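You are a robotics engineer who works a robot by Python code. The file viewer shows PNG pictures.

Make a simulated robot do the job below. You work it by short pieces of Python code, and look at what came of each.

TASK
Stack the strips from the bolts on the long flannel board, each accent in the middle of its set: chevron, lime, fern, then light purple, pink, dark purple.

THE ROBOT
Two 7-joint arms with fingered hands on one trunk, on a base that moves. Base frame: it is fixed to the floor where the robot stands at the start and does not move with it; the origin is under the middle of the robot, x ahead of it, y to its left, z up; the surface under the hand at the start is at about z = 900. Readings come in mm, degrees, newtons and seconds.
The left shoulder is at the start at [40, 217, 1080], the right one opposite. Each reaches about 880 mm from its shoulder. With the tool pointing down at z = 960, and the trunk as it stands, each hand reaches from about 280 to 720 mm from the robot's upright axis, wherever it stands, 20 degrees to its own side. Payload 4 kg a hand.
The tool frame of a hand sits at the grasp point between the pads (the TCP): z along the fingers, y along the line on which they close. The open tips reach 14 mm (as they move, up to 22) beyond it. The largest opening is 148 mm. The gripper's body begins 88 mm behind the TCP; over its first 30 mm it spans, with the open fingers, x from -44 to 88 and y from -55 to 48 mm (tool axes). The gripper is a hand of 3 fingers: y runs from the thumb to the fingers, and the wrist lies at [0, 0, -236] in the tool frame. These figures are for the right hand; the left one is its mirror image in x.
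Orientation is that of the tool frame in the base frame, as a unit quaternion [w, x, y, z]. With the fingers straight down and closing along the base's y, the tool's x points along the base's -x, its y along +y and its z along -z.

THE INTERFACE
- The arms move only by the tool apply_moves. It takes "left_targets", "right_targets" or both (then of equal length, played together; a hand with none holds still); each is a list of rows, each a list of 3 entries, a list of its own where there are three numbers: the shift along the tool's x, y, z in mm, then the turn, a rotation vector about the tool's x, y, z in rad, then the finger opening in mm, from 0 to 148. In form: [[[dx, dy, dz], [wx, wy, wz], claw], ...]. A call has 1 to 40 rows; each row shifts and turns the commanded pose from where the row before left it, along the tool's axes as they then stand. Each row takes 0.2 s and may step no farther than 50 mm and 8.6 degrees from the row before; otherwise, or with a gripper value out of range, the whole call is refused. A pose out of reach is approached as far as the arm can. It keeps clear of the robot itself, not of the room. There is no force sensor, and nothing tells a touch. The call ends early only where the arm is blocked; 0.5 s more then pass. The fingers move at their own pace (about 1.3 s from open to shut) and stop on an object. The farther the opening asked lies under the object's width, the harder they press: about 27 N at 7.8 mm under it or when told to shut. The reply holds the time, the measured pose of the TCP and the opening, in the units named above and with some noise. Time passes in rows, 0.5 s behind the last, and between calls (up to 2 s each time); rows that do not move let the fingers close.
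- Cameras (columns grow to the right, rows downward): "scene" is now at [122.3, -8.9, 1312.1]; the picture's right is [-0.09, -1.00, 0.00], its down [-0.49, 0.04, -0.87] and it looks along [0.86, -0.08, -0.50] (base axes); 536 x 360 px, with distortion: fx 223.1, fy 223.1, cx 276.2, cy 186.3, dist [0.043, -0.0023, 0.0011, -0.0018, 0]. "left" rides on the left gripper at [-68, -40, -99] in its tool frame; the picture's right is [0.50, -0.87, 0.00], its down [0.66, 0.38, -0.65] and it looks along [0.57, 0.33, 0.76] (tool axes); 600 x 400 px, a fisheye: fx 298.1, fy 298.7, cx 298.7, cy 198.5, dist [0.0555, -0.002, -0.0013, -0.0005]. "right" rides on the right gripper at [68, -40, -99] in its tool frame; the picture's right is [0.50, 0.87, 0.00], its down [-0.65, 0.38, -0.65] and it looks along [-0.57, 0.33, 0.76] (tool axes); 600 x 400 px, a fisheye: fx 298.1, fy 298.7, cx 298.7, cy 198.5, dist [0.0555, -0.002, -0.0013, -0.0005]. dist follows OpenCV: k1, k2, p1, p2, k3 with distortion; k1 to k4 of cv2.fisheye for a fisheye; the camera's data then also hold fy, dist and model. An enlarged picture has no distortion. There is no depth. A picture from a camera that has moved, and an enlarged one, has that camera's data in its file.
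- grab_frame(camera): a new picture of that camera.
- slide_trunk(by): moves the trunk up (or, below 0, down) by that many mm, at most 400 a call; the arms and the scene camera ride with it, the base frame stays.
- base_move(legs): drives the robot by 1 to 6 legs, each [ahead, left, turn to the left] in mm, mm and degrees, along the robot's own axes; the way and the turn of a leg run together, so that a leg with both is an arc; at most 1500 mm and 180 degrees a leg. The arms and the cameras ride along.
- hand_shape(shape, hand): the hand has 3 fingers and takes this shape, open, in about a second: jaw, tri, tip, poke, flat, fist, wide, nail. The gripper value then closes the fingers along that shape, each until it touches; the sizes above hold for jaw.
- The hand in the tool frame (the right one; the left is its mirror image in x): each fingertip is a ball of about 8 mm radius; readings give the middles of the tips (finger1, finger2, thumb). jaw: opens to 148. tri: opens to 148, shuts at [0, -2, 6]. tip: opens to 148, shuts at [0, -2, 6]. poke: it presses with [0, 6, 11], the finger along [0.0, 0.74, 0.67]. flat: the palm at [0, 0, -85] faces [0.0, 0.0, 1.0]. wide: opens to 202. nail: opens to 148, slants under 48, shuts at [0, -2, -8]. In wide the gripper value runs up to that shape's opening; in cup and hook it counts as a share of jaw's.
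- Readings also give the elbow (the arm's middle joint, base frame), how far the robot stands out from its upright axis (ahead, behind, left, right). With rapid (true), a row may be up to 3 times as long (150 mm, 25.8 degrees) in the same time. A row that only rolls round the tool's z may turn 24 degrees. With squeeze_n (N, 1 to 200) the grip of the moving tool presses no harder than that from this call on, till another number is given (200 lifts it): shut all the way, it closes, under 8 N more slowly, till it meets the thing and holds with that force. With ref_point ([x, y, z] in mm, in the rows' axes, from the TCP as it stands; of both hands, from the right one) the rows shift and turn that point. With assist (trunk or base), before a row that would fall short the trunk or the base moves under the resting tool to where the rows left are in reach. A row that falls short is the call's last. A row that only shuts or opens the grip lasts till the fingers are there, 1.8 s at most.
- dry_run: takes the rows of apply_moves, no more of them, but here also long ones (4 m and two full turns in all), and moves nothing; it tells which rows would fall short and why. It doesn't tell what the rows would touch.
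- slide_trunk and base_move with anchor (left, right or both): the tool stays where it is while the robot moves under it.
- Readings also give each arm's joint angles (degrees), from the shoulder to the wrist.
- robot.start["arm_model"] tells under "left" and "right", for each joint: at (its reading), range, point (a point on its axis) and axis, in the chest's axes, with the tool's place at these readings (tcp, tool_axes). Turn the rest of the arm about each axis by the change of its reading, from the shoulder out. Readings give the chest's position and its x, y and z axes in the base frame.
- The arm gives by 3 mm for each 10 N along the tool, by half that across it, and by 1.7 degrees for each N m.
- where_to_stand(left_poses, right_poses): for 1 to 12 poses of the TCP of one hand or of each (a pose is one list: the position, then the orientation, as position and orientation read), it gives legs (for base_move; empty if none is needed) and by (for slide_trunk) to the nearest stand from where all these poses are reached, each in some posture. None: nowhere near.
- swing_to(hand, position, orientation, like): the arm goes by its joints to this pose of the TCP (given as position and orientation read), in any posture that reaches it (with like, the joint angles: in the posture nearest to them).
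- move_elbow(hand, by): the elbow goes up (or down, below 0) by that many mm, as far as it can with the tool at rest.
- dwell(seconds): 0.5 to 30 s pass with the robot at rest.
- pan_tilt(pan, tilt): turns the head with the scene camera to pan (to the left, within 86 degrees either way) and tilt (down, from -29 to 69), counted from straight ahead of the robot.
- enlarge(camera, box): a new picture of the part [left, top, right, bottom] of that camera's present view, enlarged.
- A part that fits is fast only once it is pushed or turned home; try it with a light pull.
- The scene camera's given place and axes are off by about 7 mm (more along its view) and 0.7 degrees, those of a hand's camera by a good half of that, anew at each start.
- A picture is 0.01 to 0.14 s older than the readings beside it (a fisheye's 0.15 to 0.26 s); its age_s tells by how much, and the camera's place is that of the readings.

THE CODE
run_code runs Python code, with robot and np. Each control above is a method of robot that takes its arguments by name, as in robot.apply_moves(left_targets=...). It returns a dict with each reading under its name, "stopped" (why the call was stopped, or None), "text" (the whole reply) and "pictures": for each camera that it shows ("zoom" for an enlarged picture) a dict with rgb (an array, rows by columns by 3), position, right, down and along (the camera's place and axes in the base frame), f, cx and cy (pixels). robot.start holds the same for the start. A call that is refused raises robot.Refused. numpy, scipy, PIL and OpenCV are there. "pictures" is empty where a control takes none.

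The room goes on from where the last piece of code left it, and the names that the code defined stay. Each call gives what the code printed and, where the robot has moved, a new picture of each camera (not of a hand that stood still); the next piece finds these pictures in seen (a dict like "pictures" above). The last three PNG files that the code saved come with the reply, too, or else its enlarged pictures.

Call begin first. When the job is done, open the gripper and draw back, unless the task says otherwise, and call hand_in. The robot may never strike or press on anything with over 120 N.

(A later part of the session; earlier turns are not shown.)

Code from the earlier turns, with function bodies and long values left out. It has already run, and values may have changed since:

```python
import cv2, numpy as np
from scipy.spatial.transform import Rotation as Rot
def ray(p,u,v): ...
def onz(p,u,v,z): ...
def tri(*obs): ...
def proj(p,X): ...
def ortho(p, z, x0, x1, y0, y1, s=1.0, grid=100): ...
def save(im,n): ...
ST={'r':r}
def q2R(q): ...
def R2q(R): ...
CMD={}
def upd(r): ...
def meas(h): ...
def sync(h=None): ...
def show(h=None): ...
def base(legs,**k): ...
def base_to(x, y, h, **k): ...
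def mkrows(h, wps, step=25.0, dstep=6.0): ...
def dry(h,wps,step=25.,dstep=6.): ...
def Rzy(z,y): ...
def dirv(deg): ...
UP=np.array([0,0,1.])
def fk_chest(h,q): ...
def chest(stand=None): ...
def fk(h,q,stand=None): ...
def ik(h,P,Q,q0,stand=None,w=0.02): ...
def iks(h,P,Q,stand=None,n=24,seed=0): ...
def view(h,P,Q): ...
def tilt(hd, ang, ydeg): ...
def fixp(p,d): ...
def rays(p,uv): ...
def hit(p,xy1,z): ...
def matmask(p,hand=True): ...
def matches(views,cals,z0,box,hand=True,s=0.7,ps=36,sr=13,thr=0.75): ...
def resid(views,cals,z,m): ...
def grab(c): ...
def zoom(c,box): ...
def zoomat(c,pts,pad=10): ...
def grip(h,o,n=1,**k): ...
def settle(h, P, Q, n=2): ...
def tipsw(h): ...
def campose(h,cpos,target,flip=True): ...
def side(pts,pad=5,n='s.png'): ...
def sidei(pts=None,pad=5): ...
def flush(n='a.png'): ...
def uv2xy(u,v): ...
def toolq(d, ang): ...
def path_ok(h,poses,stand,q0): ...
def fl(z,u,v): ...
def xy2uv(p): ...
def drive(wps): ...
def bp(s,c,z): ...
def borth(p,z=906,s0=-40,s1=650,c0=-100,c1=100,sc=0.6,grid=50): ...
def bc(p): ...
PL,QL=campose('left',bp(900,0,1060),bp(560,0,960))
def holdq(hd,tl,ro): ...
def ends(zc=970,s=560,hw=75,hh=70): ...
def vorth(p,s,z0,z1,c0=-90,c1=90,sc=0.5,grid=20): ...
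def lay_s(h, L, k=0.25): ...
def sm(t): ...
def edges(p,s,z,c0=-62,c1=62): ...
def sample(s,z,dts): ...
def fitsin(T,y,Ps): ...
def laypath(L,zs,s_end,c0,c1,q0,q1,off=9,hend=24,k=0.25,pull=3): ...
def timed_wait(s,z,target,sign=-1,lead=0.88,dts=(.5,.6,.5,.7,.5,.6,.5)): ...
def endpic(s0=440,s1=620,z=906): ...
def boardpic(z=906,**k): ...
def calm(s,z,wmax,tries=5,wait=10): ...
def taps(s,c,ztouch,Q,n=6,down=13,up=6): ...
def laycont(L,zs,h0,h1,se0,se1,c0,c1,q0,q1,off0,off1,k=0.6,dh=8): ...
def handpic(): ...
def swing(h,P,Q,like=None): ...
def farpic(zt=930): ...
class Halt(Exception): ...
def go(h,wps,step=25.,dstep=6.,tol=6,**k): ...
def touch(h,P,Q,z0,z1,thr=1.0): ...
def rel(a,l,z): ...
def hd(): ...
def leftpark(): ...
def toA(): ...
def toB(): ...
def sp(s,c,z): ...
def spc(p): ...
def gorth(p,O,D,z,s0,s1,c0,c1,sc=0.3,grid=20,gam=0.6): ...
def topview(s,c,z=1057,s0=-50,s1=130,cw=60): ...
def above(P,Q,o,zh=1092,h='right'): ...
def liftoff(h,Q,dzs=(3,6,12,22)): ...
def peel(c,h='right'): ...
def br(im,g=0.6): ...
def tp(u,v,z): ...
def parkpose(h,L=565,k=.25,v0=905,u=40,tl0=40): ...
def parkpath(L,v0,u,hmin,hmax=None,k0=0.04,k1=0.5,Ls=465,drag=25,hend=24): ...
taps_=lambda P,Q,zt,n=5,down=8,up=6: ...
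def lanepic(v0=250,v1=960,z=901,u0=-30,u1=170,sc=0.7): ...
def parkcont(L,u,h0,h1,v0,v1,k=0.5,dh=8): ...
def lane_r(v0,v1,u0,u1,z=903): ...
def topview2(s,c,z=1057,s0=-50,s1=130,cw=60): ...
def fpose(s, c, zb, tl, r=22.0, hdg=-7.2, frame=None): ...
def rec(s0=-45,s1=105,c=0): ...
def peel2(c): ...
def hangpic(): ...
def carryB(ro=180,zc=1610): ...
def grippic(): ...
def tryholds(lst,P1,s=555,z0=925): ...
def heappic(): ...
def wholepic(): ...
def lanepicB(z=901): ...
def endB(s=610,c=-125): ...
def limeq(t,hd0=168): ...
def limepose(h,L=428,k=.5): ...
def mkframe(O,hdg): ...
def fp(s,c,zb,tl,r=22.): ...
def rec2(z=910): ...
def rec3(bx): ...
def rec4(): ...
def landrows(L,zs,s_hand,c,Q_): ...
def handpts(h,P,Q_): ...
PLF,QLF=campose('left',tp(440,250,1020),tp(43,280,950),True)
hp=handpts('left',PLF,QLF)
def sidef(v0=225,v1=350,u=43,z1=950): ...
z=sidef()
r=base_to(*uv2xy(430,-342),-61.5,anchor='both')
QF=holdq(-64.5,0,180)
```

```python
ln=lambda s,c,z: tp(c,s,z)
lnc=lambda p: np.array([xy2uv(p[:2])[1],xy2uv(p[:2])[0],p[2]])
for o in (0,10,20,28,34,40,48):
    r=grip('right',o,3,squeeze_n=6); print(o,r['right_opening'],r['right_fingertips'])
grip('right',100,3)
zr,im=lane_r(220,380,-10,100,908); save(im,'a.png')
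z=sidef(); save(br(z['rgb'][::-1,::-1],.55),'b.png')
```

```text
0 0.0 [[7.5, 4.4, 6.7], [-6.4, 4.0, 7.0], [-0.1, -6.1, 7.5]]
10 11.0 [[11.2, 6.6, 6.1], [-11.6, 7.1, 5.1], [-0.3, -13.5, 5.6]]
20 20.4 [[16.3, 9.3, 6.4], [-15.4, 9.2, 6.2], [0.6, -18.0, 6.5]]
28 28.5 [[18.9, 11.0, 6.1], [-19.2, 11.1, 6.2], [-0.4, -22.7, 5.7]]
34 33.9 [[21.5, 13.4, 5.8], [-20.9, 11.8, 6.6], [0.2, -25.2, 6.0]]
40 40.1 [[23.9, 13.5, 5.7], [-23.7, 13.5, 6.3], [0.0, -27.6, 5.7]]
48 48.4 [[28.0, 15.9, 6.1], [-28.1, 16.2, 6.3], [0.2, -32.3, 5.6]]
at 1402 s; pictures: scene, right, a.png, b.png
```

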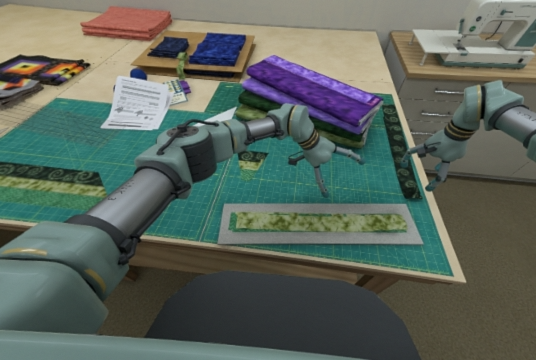

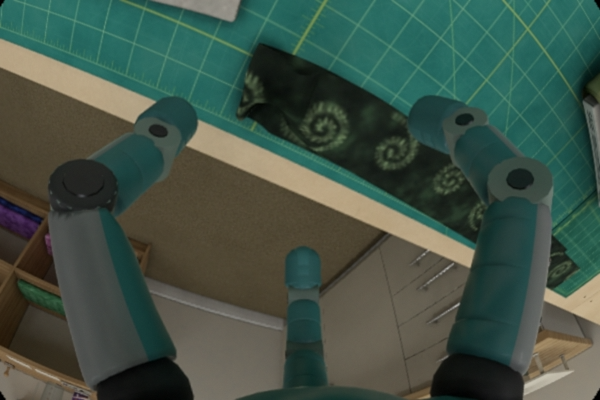

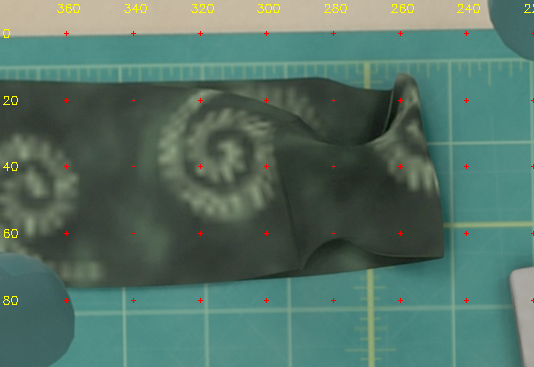

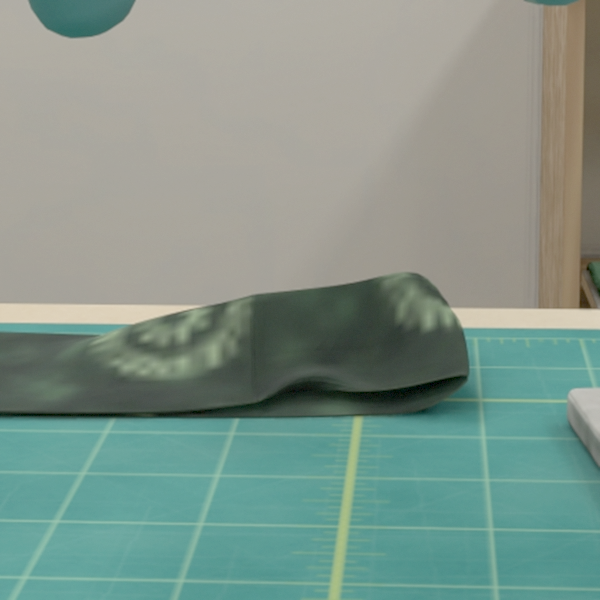

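```python
grip('right',44,3)
Pp,Qp=fpose(314.5,43,912,-2,r=29,hdg=-64.5,frame=ln)
go('right',[(Pp+UP*30,Qp)],step=15); settle('right',Pp+UP*30,Qp)
def s2():
    z=sidef(235,345,43,935)['rgb'][::-1,::-1]; return br(z[150:450],.55)
def r2(): return br(cv2.resize(zoom('right',[160,50,480,274])['rgb'],(428,300)),.55)
o=[np.hstack([s2(),r2()])]
go('right',[(Pp+UP*6,Qp)],step=5); o.append(np.hstack([s2(),r2()])); print([lnc(t) for t in tipsw('right')])
go('right',[(Pp+UP*1,Qp)],step=3); o.append(np.hstack([s2(),r2()])); print([lnc(t) for t in tipsw('right')], meas('right')[0]-CMD['right'][0], ST['r']['right_joint angles'])
save(np.vstack(o),'a.png')
```

```text
[array([315.7,  67.7, 918.7]), array([316.5,  15.4, 918.3]), array([270.7,  41. , 921. ])]
[array([313.7,  68.6, 912.8]), array([314.4,  16.3, 912.4]), array([268.7,  41.8, 915.1])] [-0.8  0.6 -0.6] [72.8, 29.6, -86.1, 24.7, -119.0, 91.7, 150.8]
at 1411 s; pictures: scene, right, a.png
```

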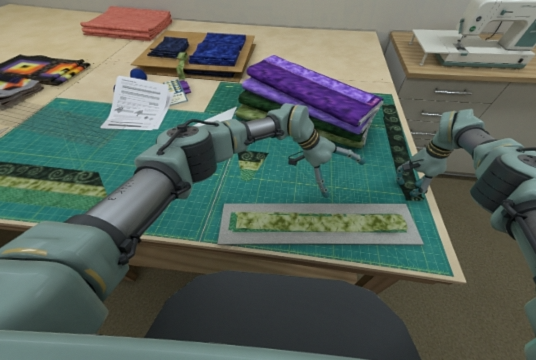

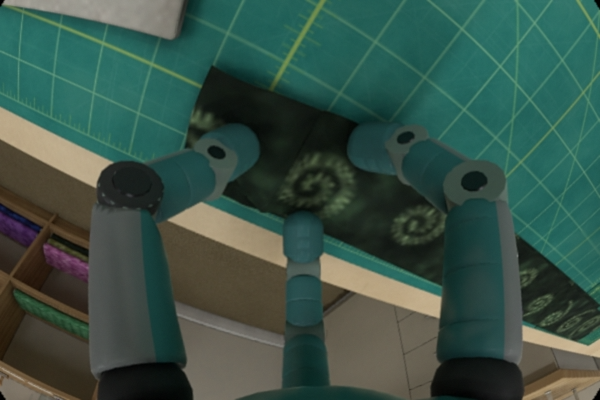

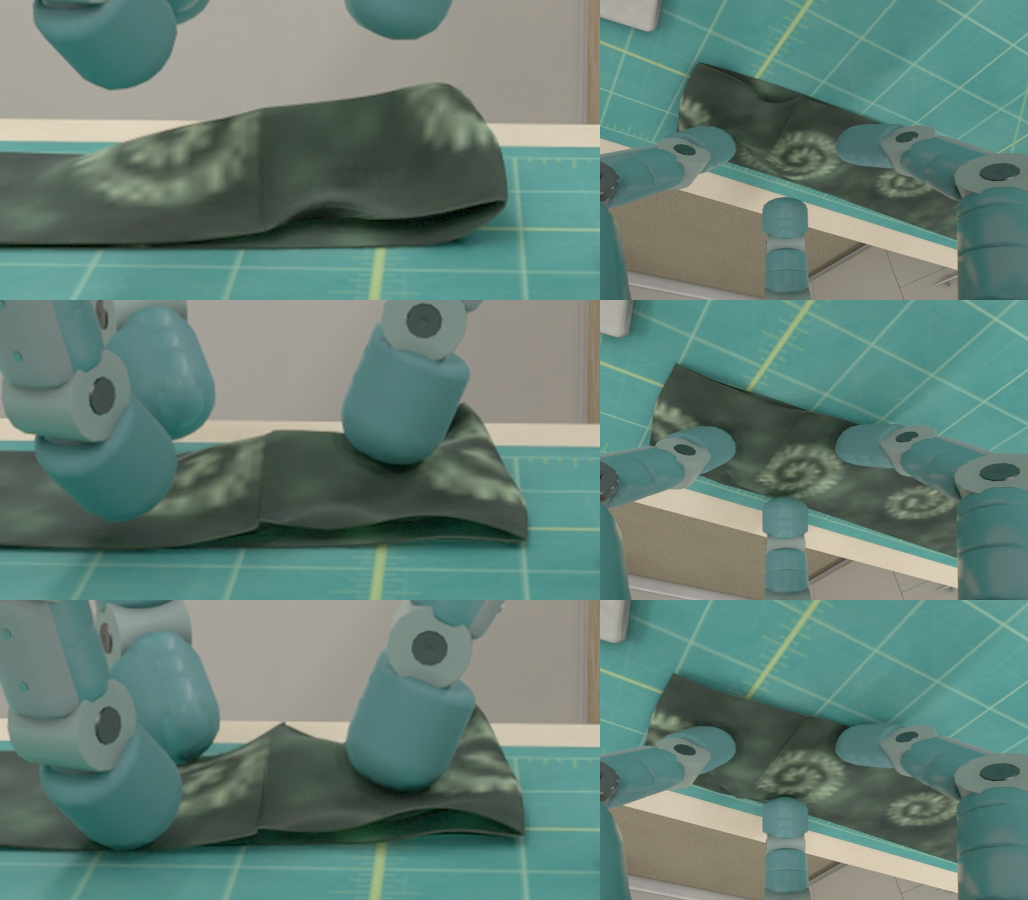

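```python
go('right',[(Pp-UP*0.3,Qp)],step=3); print([lnc(t) for t in tipsw('right')], meas('right')[0]-CMD['right'][0])
o=[]
for op in (36,28,20):
    grip('right',op,2,squeeze_n=6); o.append(np.hstack([s2(),r2()]))
print([lnc(t) for t in tipsw('right')])
save(np.vstack(o),'a.png')
```

```text
[array([313.4,  68.1, 912.8]), array([314.1,  15.8, 912.4]), array([268.4,  41.5, 915.1])] [-1.3  0.7  0.7]
[array([305. ,  53.6, 914.5]), array([305.3,  31.9, 912.9]), array([284.1,  43.2, 915.2])]
at 1415 s; pictures: scene, right, a.png
```

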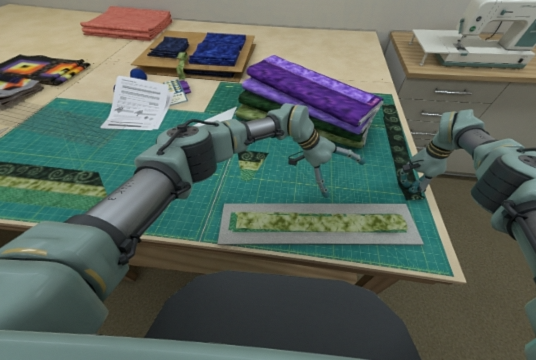

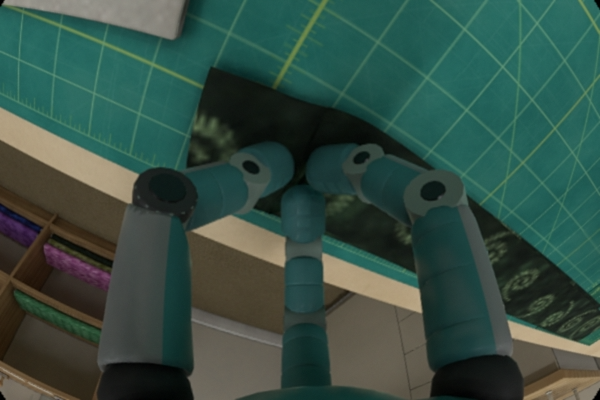

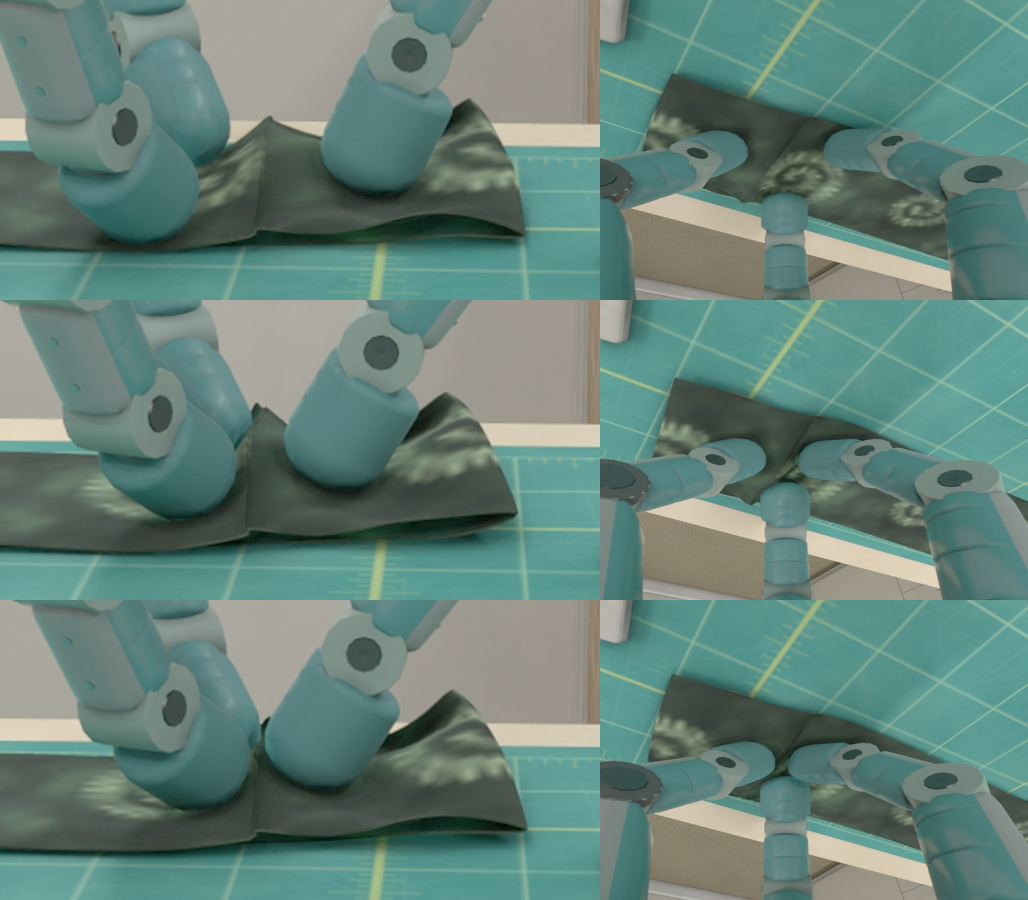

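```python
go('right',[(Pp+UP*16,Qp)],step=5); grip('right',44,3); o=[np.hstack([s2(),r2()])]
Pp,Qp=fpose(314.5,43,912,1.5,r=29,hdg=-64.5,frame=ln)
go('right',[(Pp+UP*12,Qp)],step=5); settle('right',Pp+UP*12,Qp)
for dz in (3,1,0,-1):
    go('right',[(Pp+UP*dz,Qp)],step=4); print(dz,[lnc(t) for t in tipsw('right')], meas('right')[0]-CMD['right'][0])
o.append(np.hstack([s2(),r2()]))
for op in (34,):
    grip('right',op,2,squeeze_n=6); o.append(np.hstack([s2(),r2()]))
print([lnc(t) for t in tipsw('right')])
save(np.vstack(o),'a.png')
```

```text
3 [array([314.1,  70.1, 914.4]), array([313.8,  17.4, 913.5]), array([268.8,  43.6, 913.2])] [-0.1  1.5 -0.6]
1 [array([315. ,  69.5, 912.8]), array([314.6,  16.8, 911.9]), array([269.7,  43.1, 911.6])] [-0.2  0.5 -0.2]
0 [array([314.9,  69.6, 912.8]), array([314.6,  16.9, 911.9]), array([269.6,  43.1, 911.6])] [-0.2  0.6  0.8]
-1 [array([314.8,  69.4, 912.3]), array([314.5,  16.7, 911.4]), array([269.5,  43. , 911.1])] [-0.4  0.6  1.3]
[array([308.3,  58.2, 914.2]), array([308.3,  28.5, 914.8]), array([280.7,  43.2, 912.4])]
at 1425 s; pictures: scene, right, a.png
```

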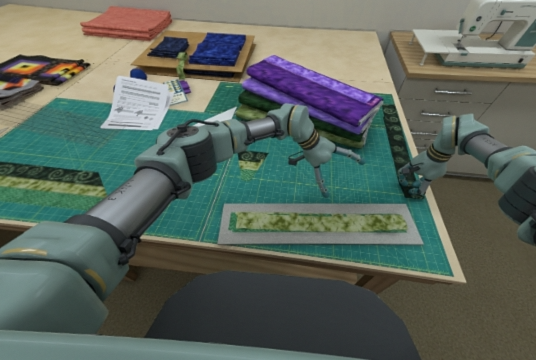

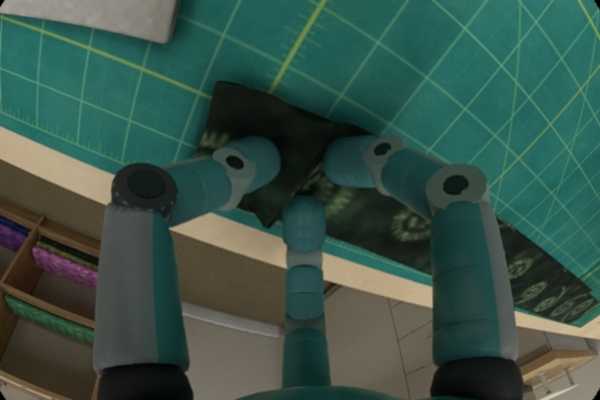

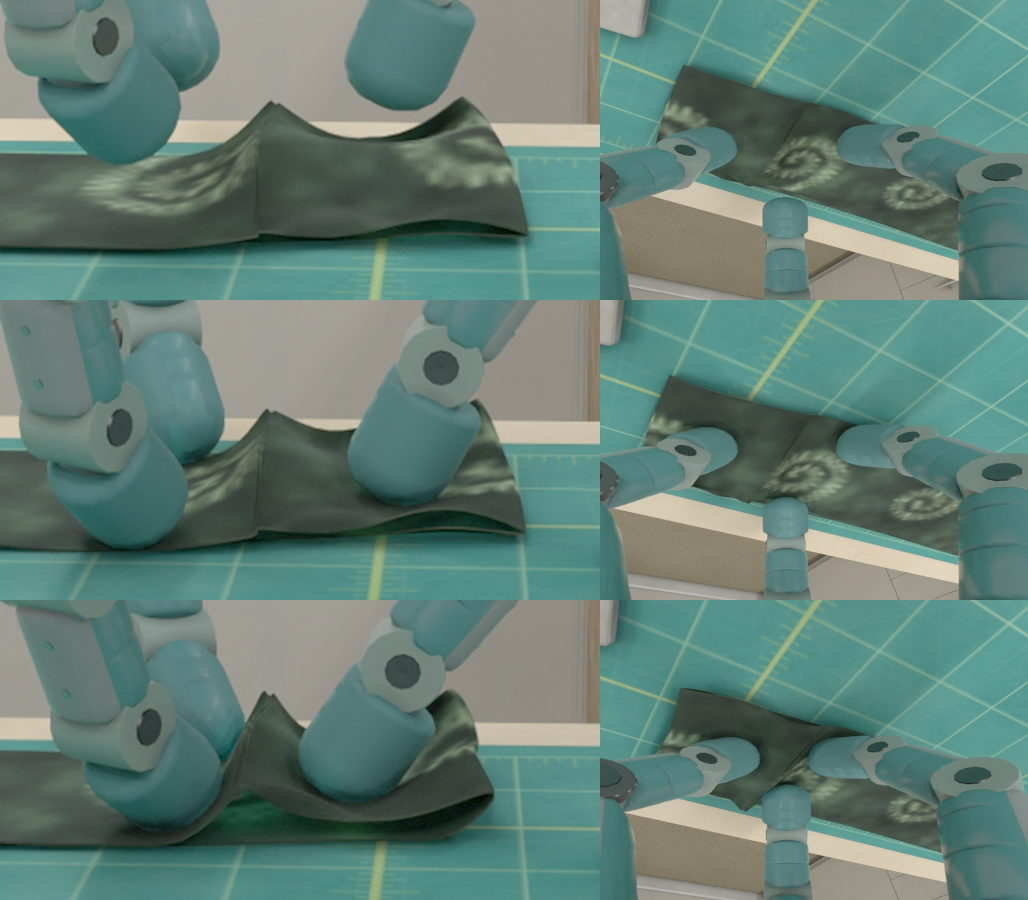

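```python
o=[]
grip('right',24,2,squeeze_n=6); o.append(np.hstack([s2(),r2()])); print([lnc(t) for t in tipsw('right')])
r=grip('right',0,10,squeeze_n=6); o.append(np.hstack([s2(),r2()])); print([lnc(t) for t in tipsw('right')], r['right_opening'])
liftoff('right',Qp)
z=sidef(235,345,43,965)['rgb'][::-1,::-1]; o.append(np.hstack([br(z[150:450],.55),r2()]))
save(np.vstack(o),'a.png')
```

```text
[array([306.3,  54.6, 913.7]), array([305.4,  33.3, 914.3]), array([285.4,  43.5, 913.7])]
[array([302.4,  49.9, 915.3]), array([303.4,  35.7, 915. ]), array([287.9,  42.6, 913.6])] 12.2
[487.5 -51.3 938.4] 11.2 [[7.0, 3.1, 1.1], [-6.3, 4.8, 2.5], [0.2, -10.0, 4.1]]
at 1432 s; pictures: scene, right, a.png
```

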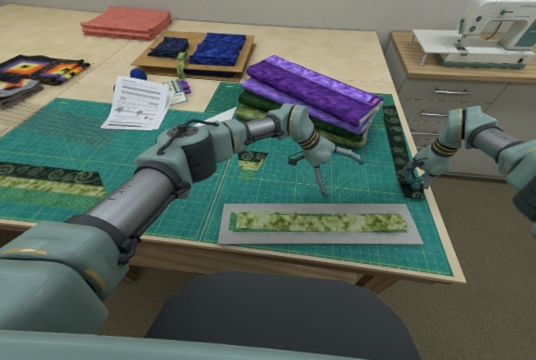

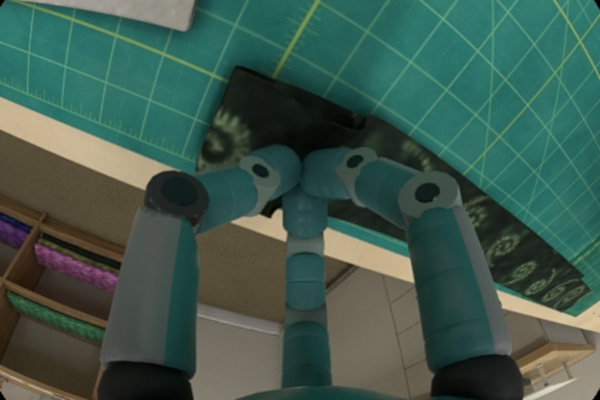

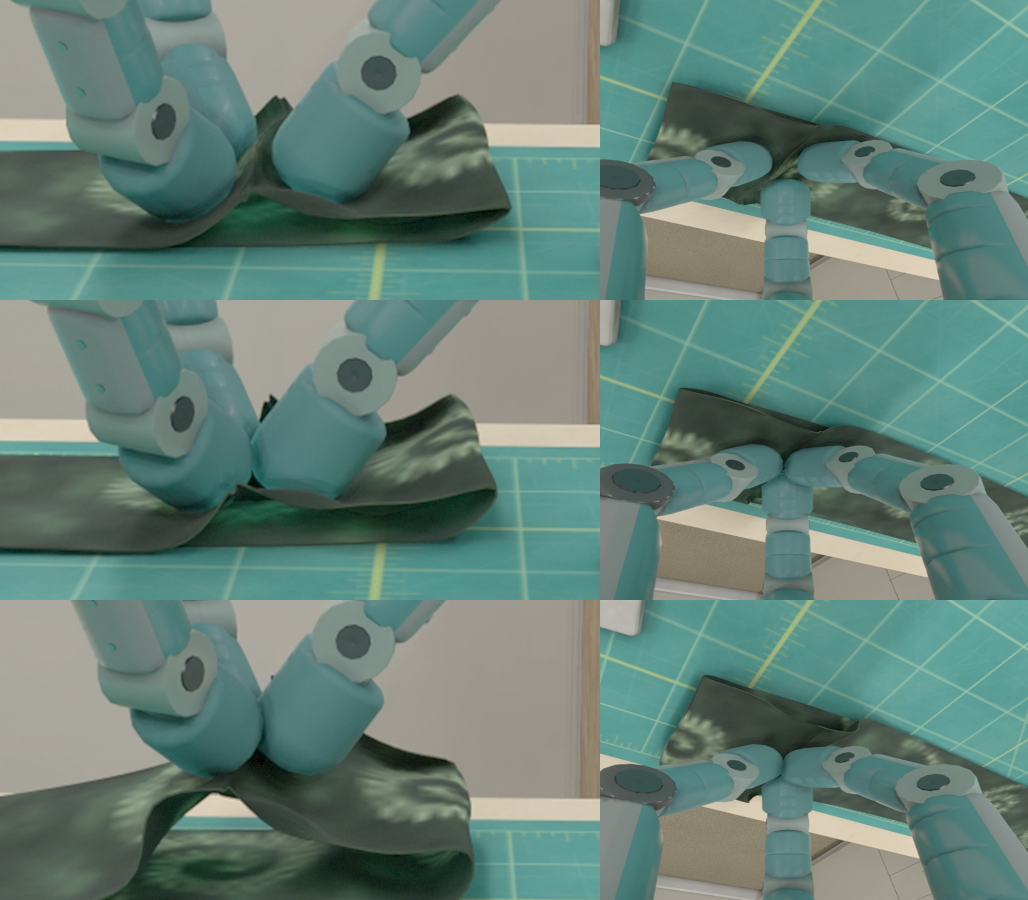

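```python
o=[]
go('right',[(Pp+UP*7,Qp)],step=5); grip('right',44,4); o.append(np.hstack([s2(),r2()]))
Pp,Qp=fpose(317,43,912,1.5,r=29,hdg=-64.5,frame=ln)
go('right',[(Pp+UP*9,Qp)],step=5); settle('right',Pp+UP*9,Qp)
for dz in (3,0,-1.5):
    go('right',[(Pp+UP*dz,Qp)],step=4); print(dz,[lnc(t) for t in tipsw('right')], meas('right')[0]-CMD['right'][0])
o.append(np.hstack([s2(),r2()]))
go('right',[(Pp-UP*2.5,Qp,34,2)],squeeze_n=6); o.append(np.hstack([s2(),r2()])); print([lnc(t) for t in tipsw('right')], meas('right')[0]-CMD['right'][0])
save(np.vstack(o),'a.png')
```

```text
3 [array([316.7,  70.1, 917.3]), array([316.7,  18.2, 917.2]), array([272.1,  44. , 915.8])] [0.6 1.2 1.6]
0 [array([317.7,  69.7, 914.3]), array([317.7,  17.8, 914.2]), array([273.1,  43.4, 912.8])] [0.6 0.1 1.6]
-1.5 [array([317.8,  69.6, 913.9]), array([317.8,  17.7, 913.8]), array([273.2,  43.5, 912.4])] [ 0.6 -0.   2.7]
[array([311.5,  59.5, 912.2]), array([311.7,  27.5, 912.2]), array([283. ,  43.4, 910.8])] [ 0.7 -0.2  1. ]
at 1441 s; pictures: scene, right, a.png
```

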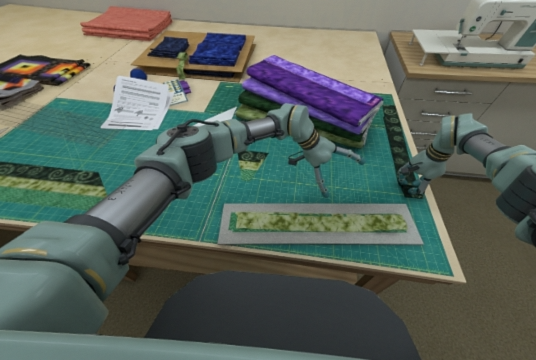

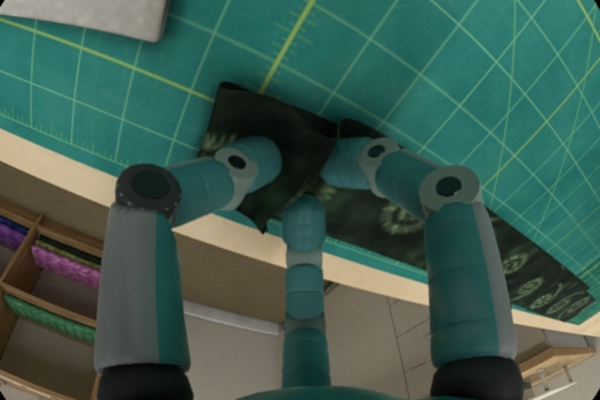

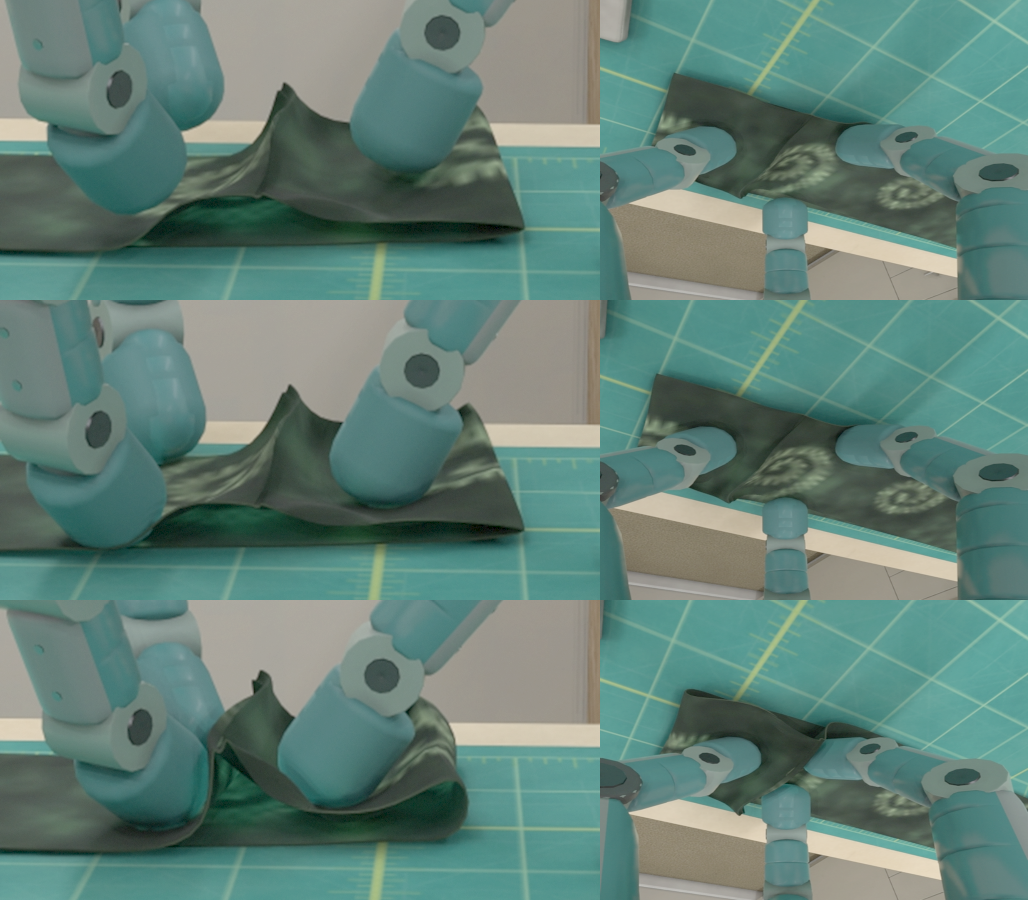

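```python
o=[]
go('right',[(Pp-UP*2.8,Qp,24,2)],squeeze_n=6); o.append(np.hstack([s2(),r2()])); print([lnc(t) for t in tipsw('right')])
r=grip('right',0,10,squeeze_n=6); o.append(np.hstack([s2(),r2()])); print([lnc(t) for t in tipsw('right')], r['right_opening'])
liftoff('right',Qp)
z=sidef(235,345,43,965)['rgb'][::-1,::-1]; o.append(np.hstack([br(z[150:450],.55),r2()]))
save(np.vstack(o),'a.png')
```

```text
[array([308.8,  53.7, 912.7]), array([309.5,  32.5, 913. ]), array([287.7,  43.6, 912.1])]
[array([308.1,  50.3, 911.9]), array([307.9,  37. , 912.3]), array([293.6,  43.7, 912. ])] 0.0
[489.  -54.3 938.4] 0.0 [[5.9, 6.5, 6.5], [-5.0, 6.5, 6.3], [-0.1, -9.3, 6.7]]
at 1447 s; pictures: scene, right, a.png
```

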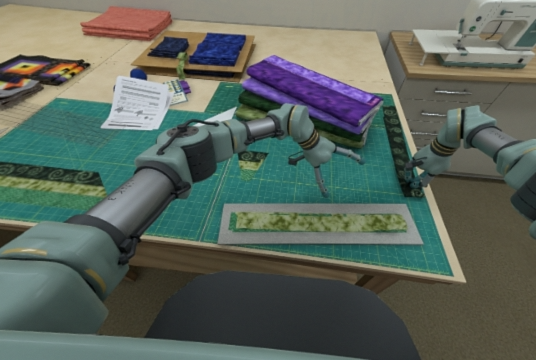

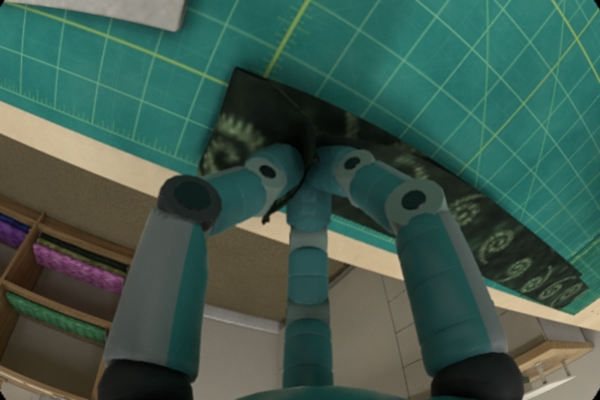

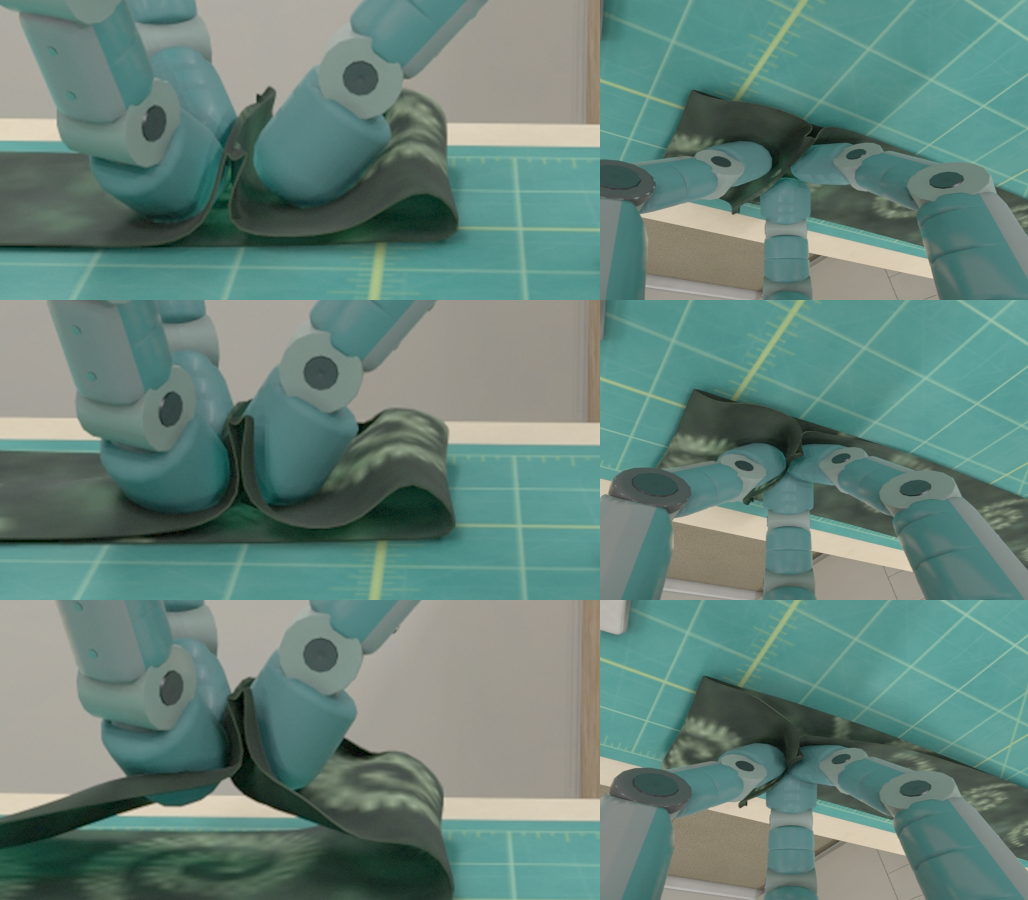

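```python
go('left',[(PLF+UP*60,QLF),(PL+UP*60,QL),(PL,QL)],step=30)
print(ST['r']['trunk travel left (down, up)'], ST['r']['right_joint angles'])
W=[(tp(43,300,1050),holdq(-64.5,0,180)),(tp(43,290,1150),holdq(-58,0,180)),(tp(45,270,1280),holdq(-35,22,180)),(tp(50,240,1380),holdq(-15,42,180)),(tp(55,215,1480),holdq(0,58,180)),(bp(300,0,1480),holdq(20,56,180)),(bp(550,0,1460),holdq(34,52,180))]
x,y,h_=ST['r']['robot x, y, heading']
m,qs=path_ok('right',W,(x,y,h_,1335),ST['r']['right_joint angles']); print(m); print(np.round(qs))
```

```text
[-501.0, 4.0] [73.4, 37.5, -85.4, 42.3, -121.2, 88.7, 162.2]
11.960214989804939
[[  85.   41.  -90.   49. -123.  103.  160.]
 [  97.   43.  -95.   54. -123.  114.  151.]
 [ 106.   58.  -85.   76. -118.  108.  139.]
 [ 108.   65.  -74.   74. -102.  106.  117.]
 [ 114.   61.  -70.   56.  -93.  119.   94.]
 [ 105.   46.  -57.   98.  -81.   91.  140.]
 [ 107.   12.  -64.   86.  -86.   82.  145.]]
at 1453 s; pictures: scene, left
```

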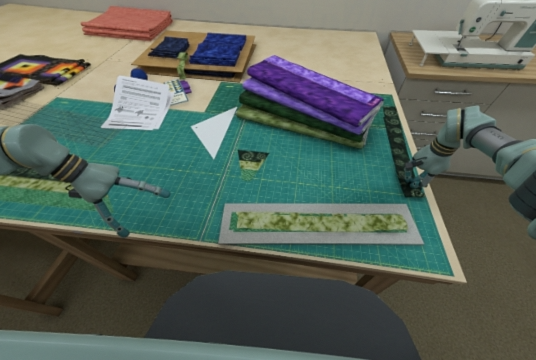

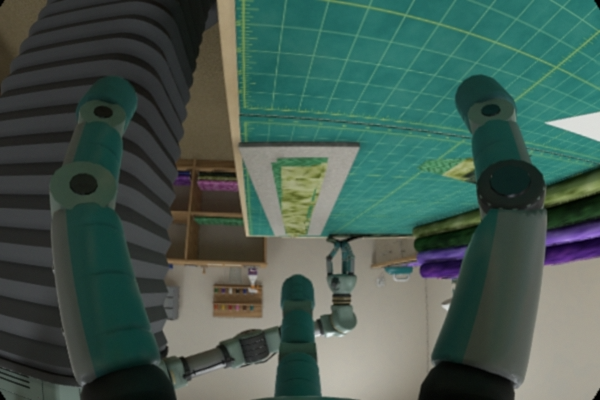

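```python
go('right',W[:2],step=8,dstep=2)
z=zoomat('left',[tp(43,230,895),tp(43,600,895),tp(43,290,1200)],5); save(br(z['rgb'][::-1,::-1],.6),'a.png')
z=zoomat('scene',[tp(43,230,895),tp(43,850,895),tp(43,290,1200)],8); save(br(z['rgb'],.6),'b.png')
print(ST['r']['right_fingertips'])
```

```text
[[5.9, 6.5, 6.5], [-5.0, 6.5, 6.3], [-0.1, -9.3, 6.7]]
at 1460 s; pictures: scene, right, a.png, b.png
```

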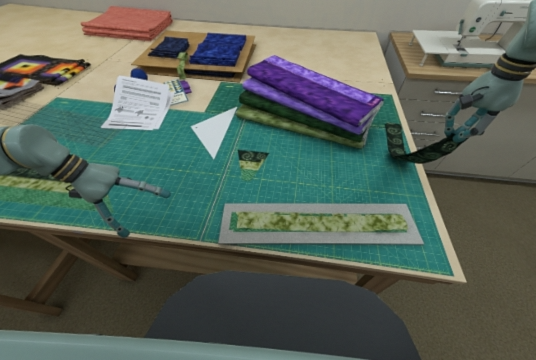

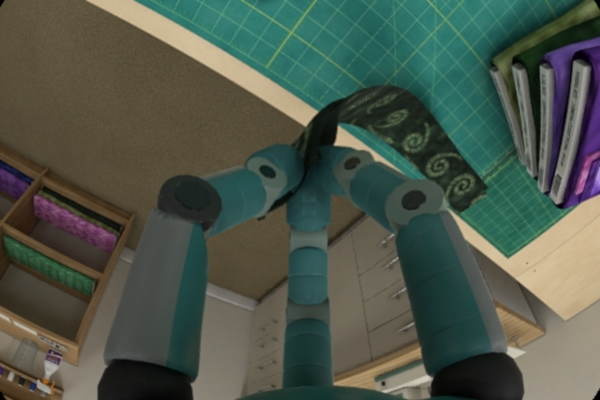

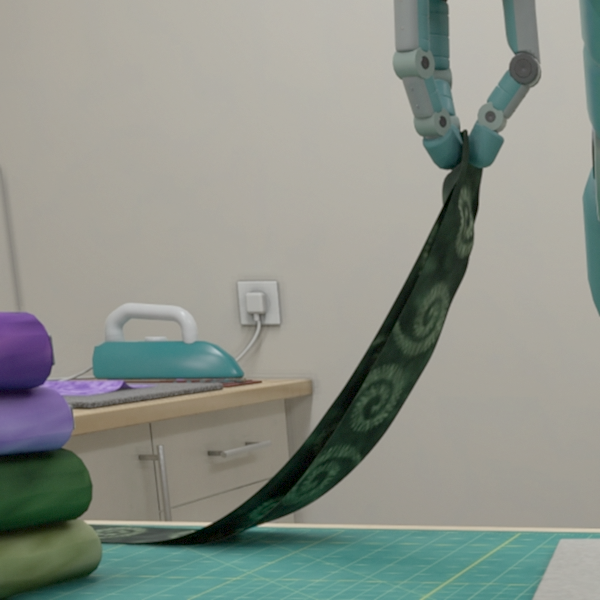

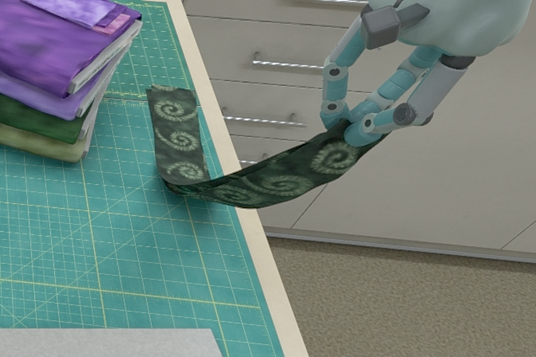

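```python
go('right',W[2:5],step=8,dstep=2)
z=zoomat('left',[tp(43,150,895),tp(43,400,895),tp(43,215,1500)],5); save(br(z['rgb'][::-1,::-1],.6),'a.png')
print(meas('right')[0], ST['r']['right_joint angles'], ST['r']['right_fingertips'])
```

```text
[ 459.9   31.  1480.9] [115.7, 60.2, -70.3, 54.2, -93.3, 120.9, 92.3] [[5.9, 6.5, 6.5], [-4.3, 5.2, 6.5], [-0.1, -9.3, 6.7]]
at 1470 s; pictures: scene, right, a.png
```

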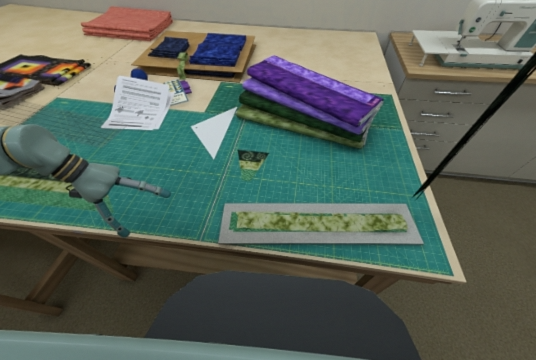

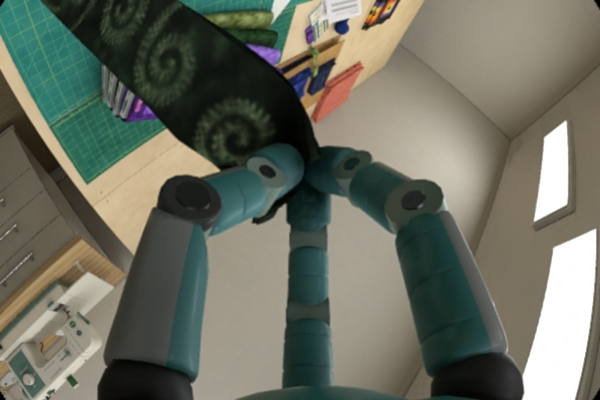

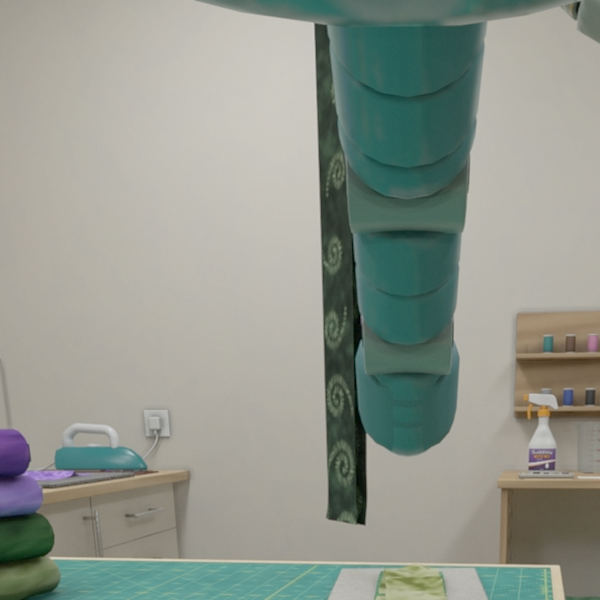

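```python
go('right',[(bp(250,-10,1490),holdq(20,56,180))],step=10,dstep=2)
r=base_to(*uv2xy(325,-350),-61.5,anchor='both'); print(r['stopped'], xy2uv(r['robot x, y, heading'])); sync('left'); sync('right')
go('right',[(bp(545,0,1470),holdq(34,52,180))],step=8,dstep=2)
robot.dwell(seconds=3)
print(ST['r']['right_joint angles'])
v=[]
for k in range(4): v.append(vorth(grab('left'),555,915,1000,-70,70)); robot.dwell(seconds=.5)
a,b,im=ends(960,555)
save(np.hstack(v),'a.png'); save(br(im,.7),'b.png')
```

```text
None [ 326.  -352.4]
[113.0, -3.3, -67.2, 64.9, -83.0, 80.4, 138.5]
at 1494 s; pictures: scene, right, a.png, b.png
```

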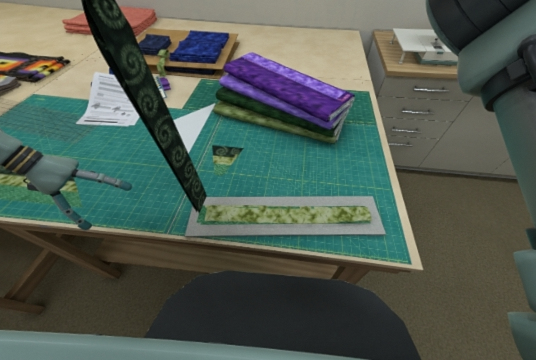

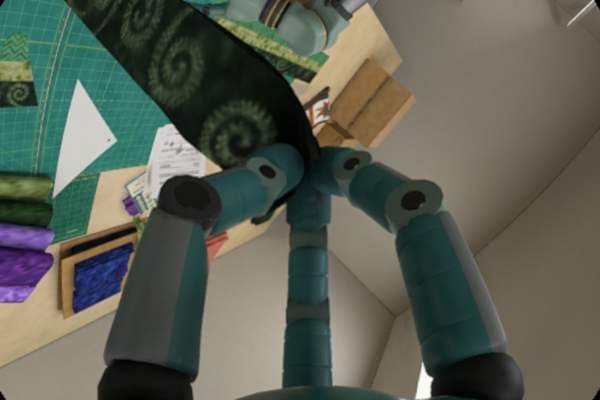

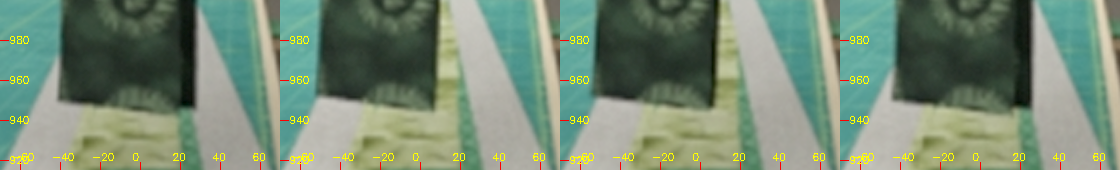

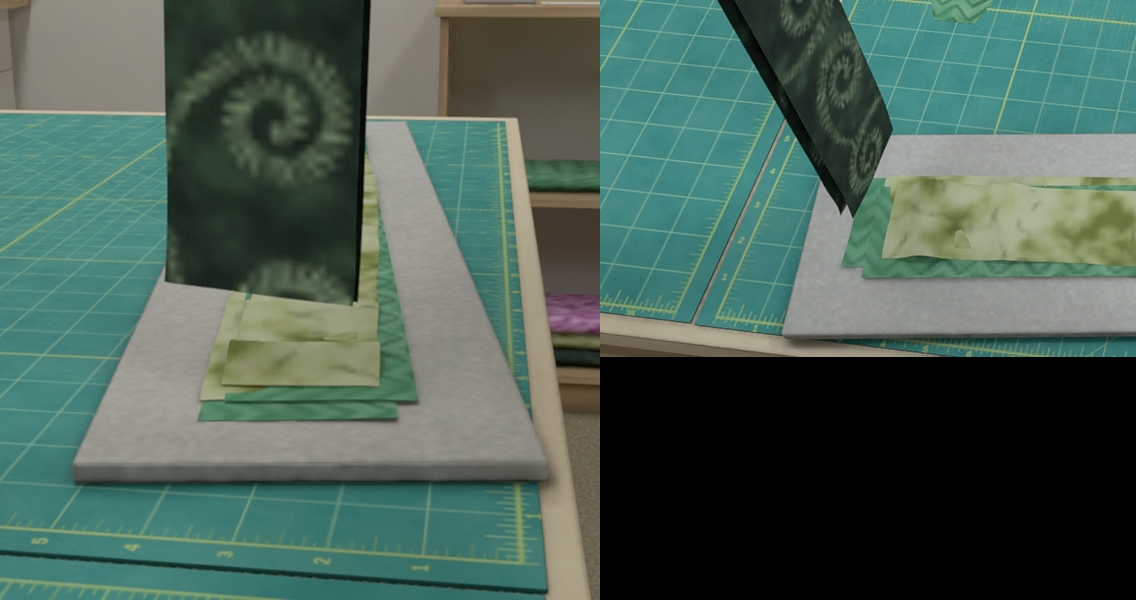

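```python
def tri2(a,pa,b,pb):
    return bc(tri([(a,pa),(b,(b['rgb'].shape[1]-1-pb[0],b['rgb'].shape[0]-1-pb[1]))])) 
try:
    print(tri([(a,(291,135)),(b,(599-166,599-282))]))
except Exception as e: print(e)
```

```text
not enough values to unpack (expected 3, got 2)
at 1494 s; pictures: none, as the robot has not moved
```

```python
def tri2(a,pa,b,pb):
    X,e=tri((a,pa[0]-600,pa[1]),(b,599-pb[0],599-pb[1])); return np.round(bc(X),1),e
print(tri2(a,(891,135),b,(166,282)), tri2(a,(840,213),b,(353,305)), tri2(a,(852,217),b,(358,301)))
```

```text
(array([547.2, -47. , 947.3]), [4.0, 4.0]) (array([566.4,  11.2, 947.3]), [1.2, 1.2]) (array([559.4,  13.1, 946.2]), [1.4, 1.4])
at 1494 s; pictures: none, as the robot has not moved
```

```python
go('right',[(bp(548,12,1452),holdq(47,50,180),None,14)],step=8,dstep=1)
robot.dwell(seconds=12)
print(ST['r']['right_joint angles'])
v=[]
for k in range(4): v.append(vorth(grab('left'),555,910,985,-70,70)); robot.dwell(seconds=.5)
a,b,im=ends(950,555,60,45)
save(np.hstack(v),'a.png'); save(br(im,.7),'b.png')
```

```text
[112.2, -7.5, -67.9, 55.0, -78.5, 91.6, 116.8]
at 1512 s; pictures: scene, right, a.png, b.png
```

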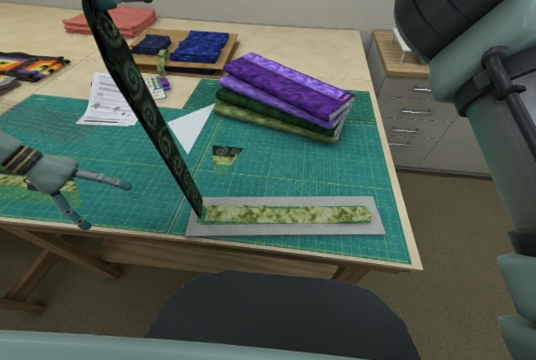

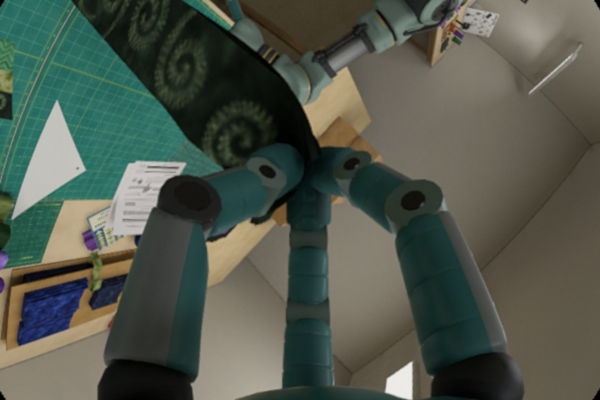

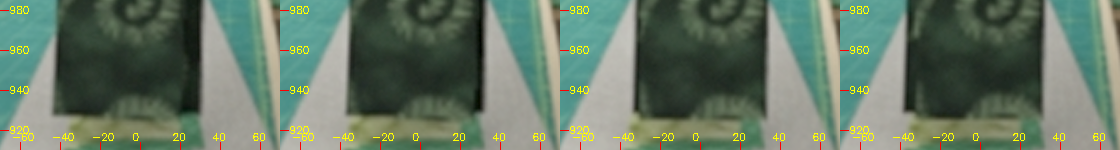

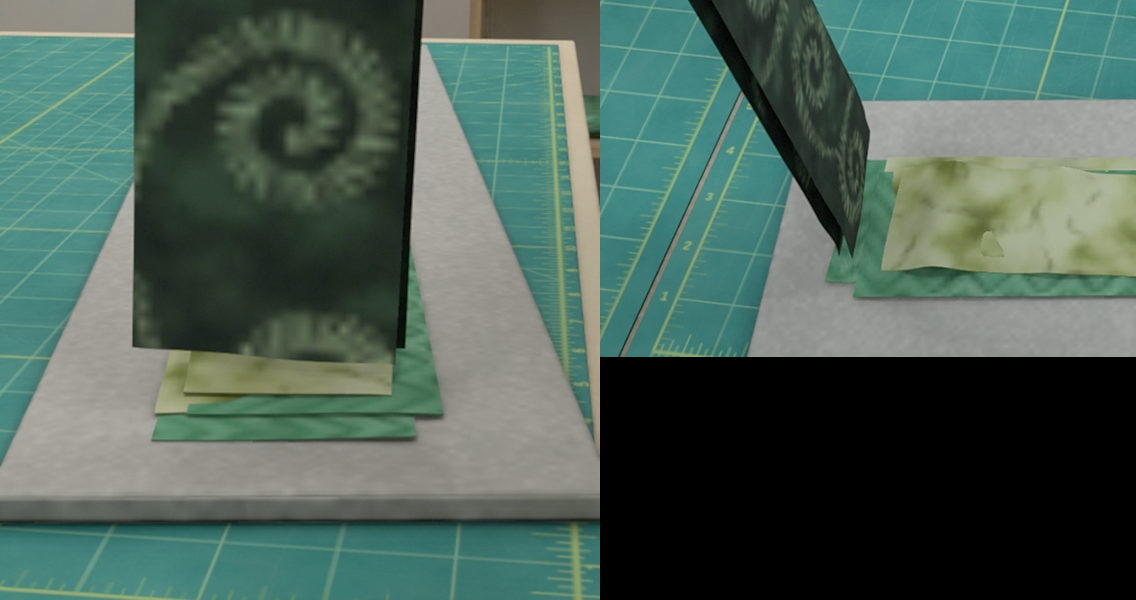

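```python
import time
t0=time.time()
Qh=holdq(49,50,180)
go('right',[(bp(557,13,1450),Qh,None,14)],step=8,dstep=1)
robot.dwell(seconds=30); robot.dwell(seconds=20)
v=[]
for k in range(4): v.append(vorth(grab('left'),568,910,985,-70,70)); robot.dwell(seconds=.5)
a,b,im=ends(945,565,60,45)
save(np.hstack(v),'a.png'); save(br(im,.7),'b.png'); print(time.time()-t0)
```

```text
101.26817893981934
at 1568 s; pictures: scene, right, a.png, b.png
```

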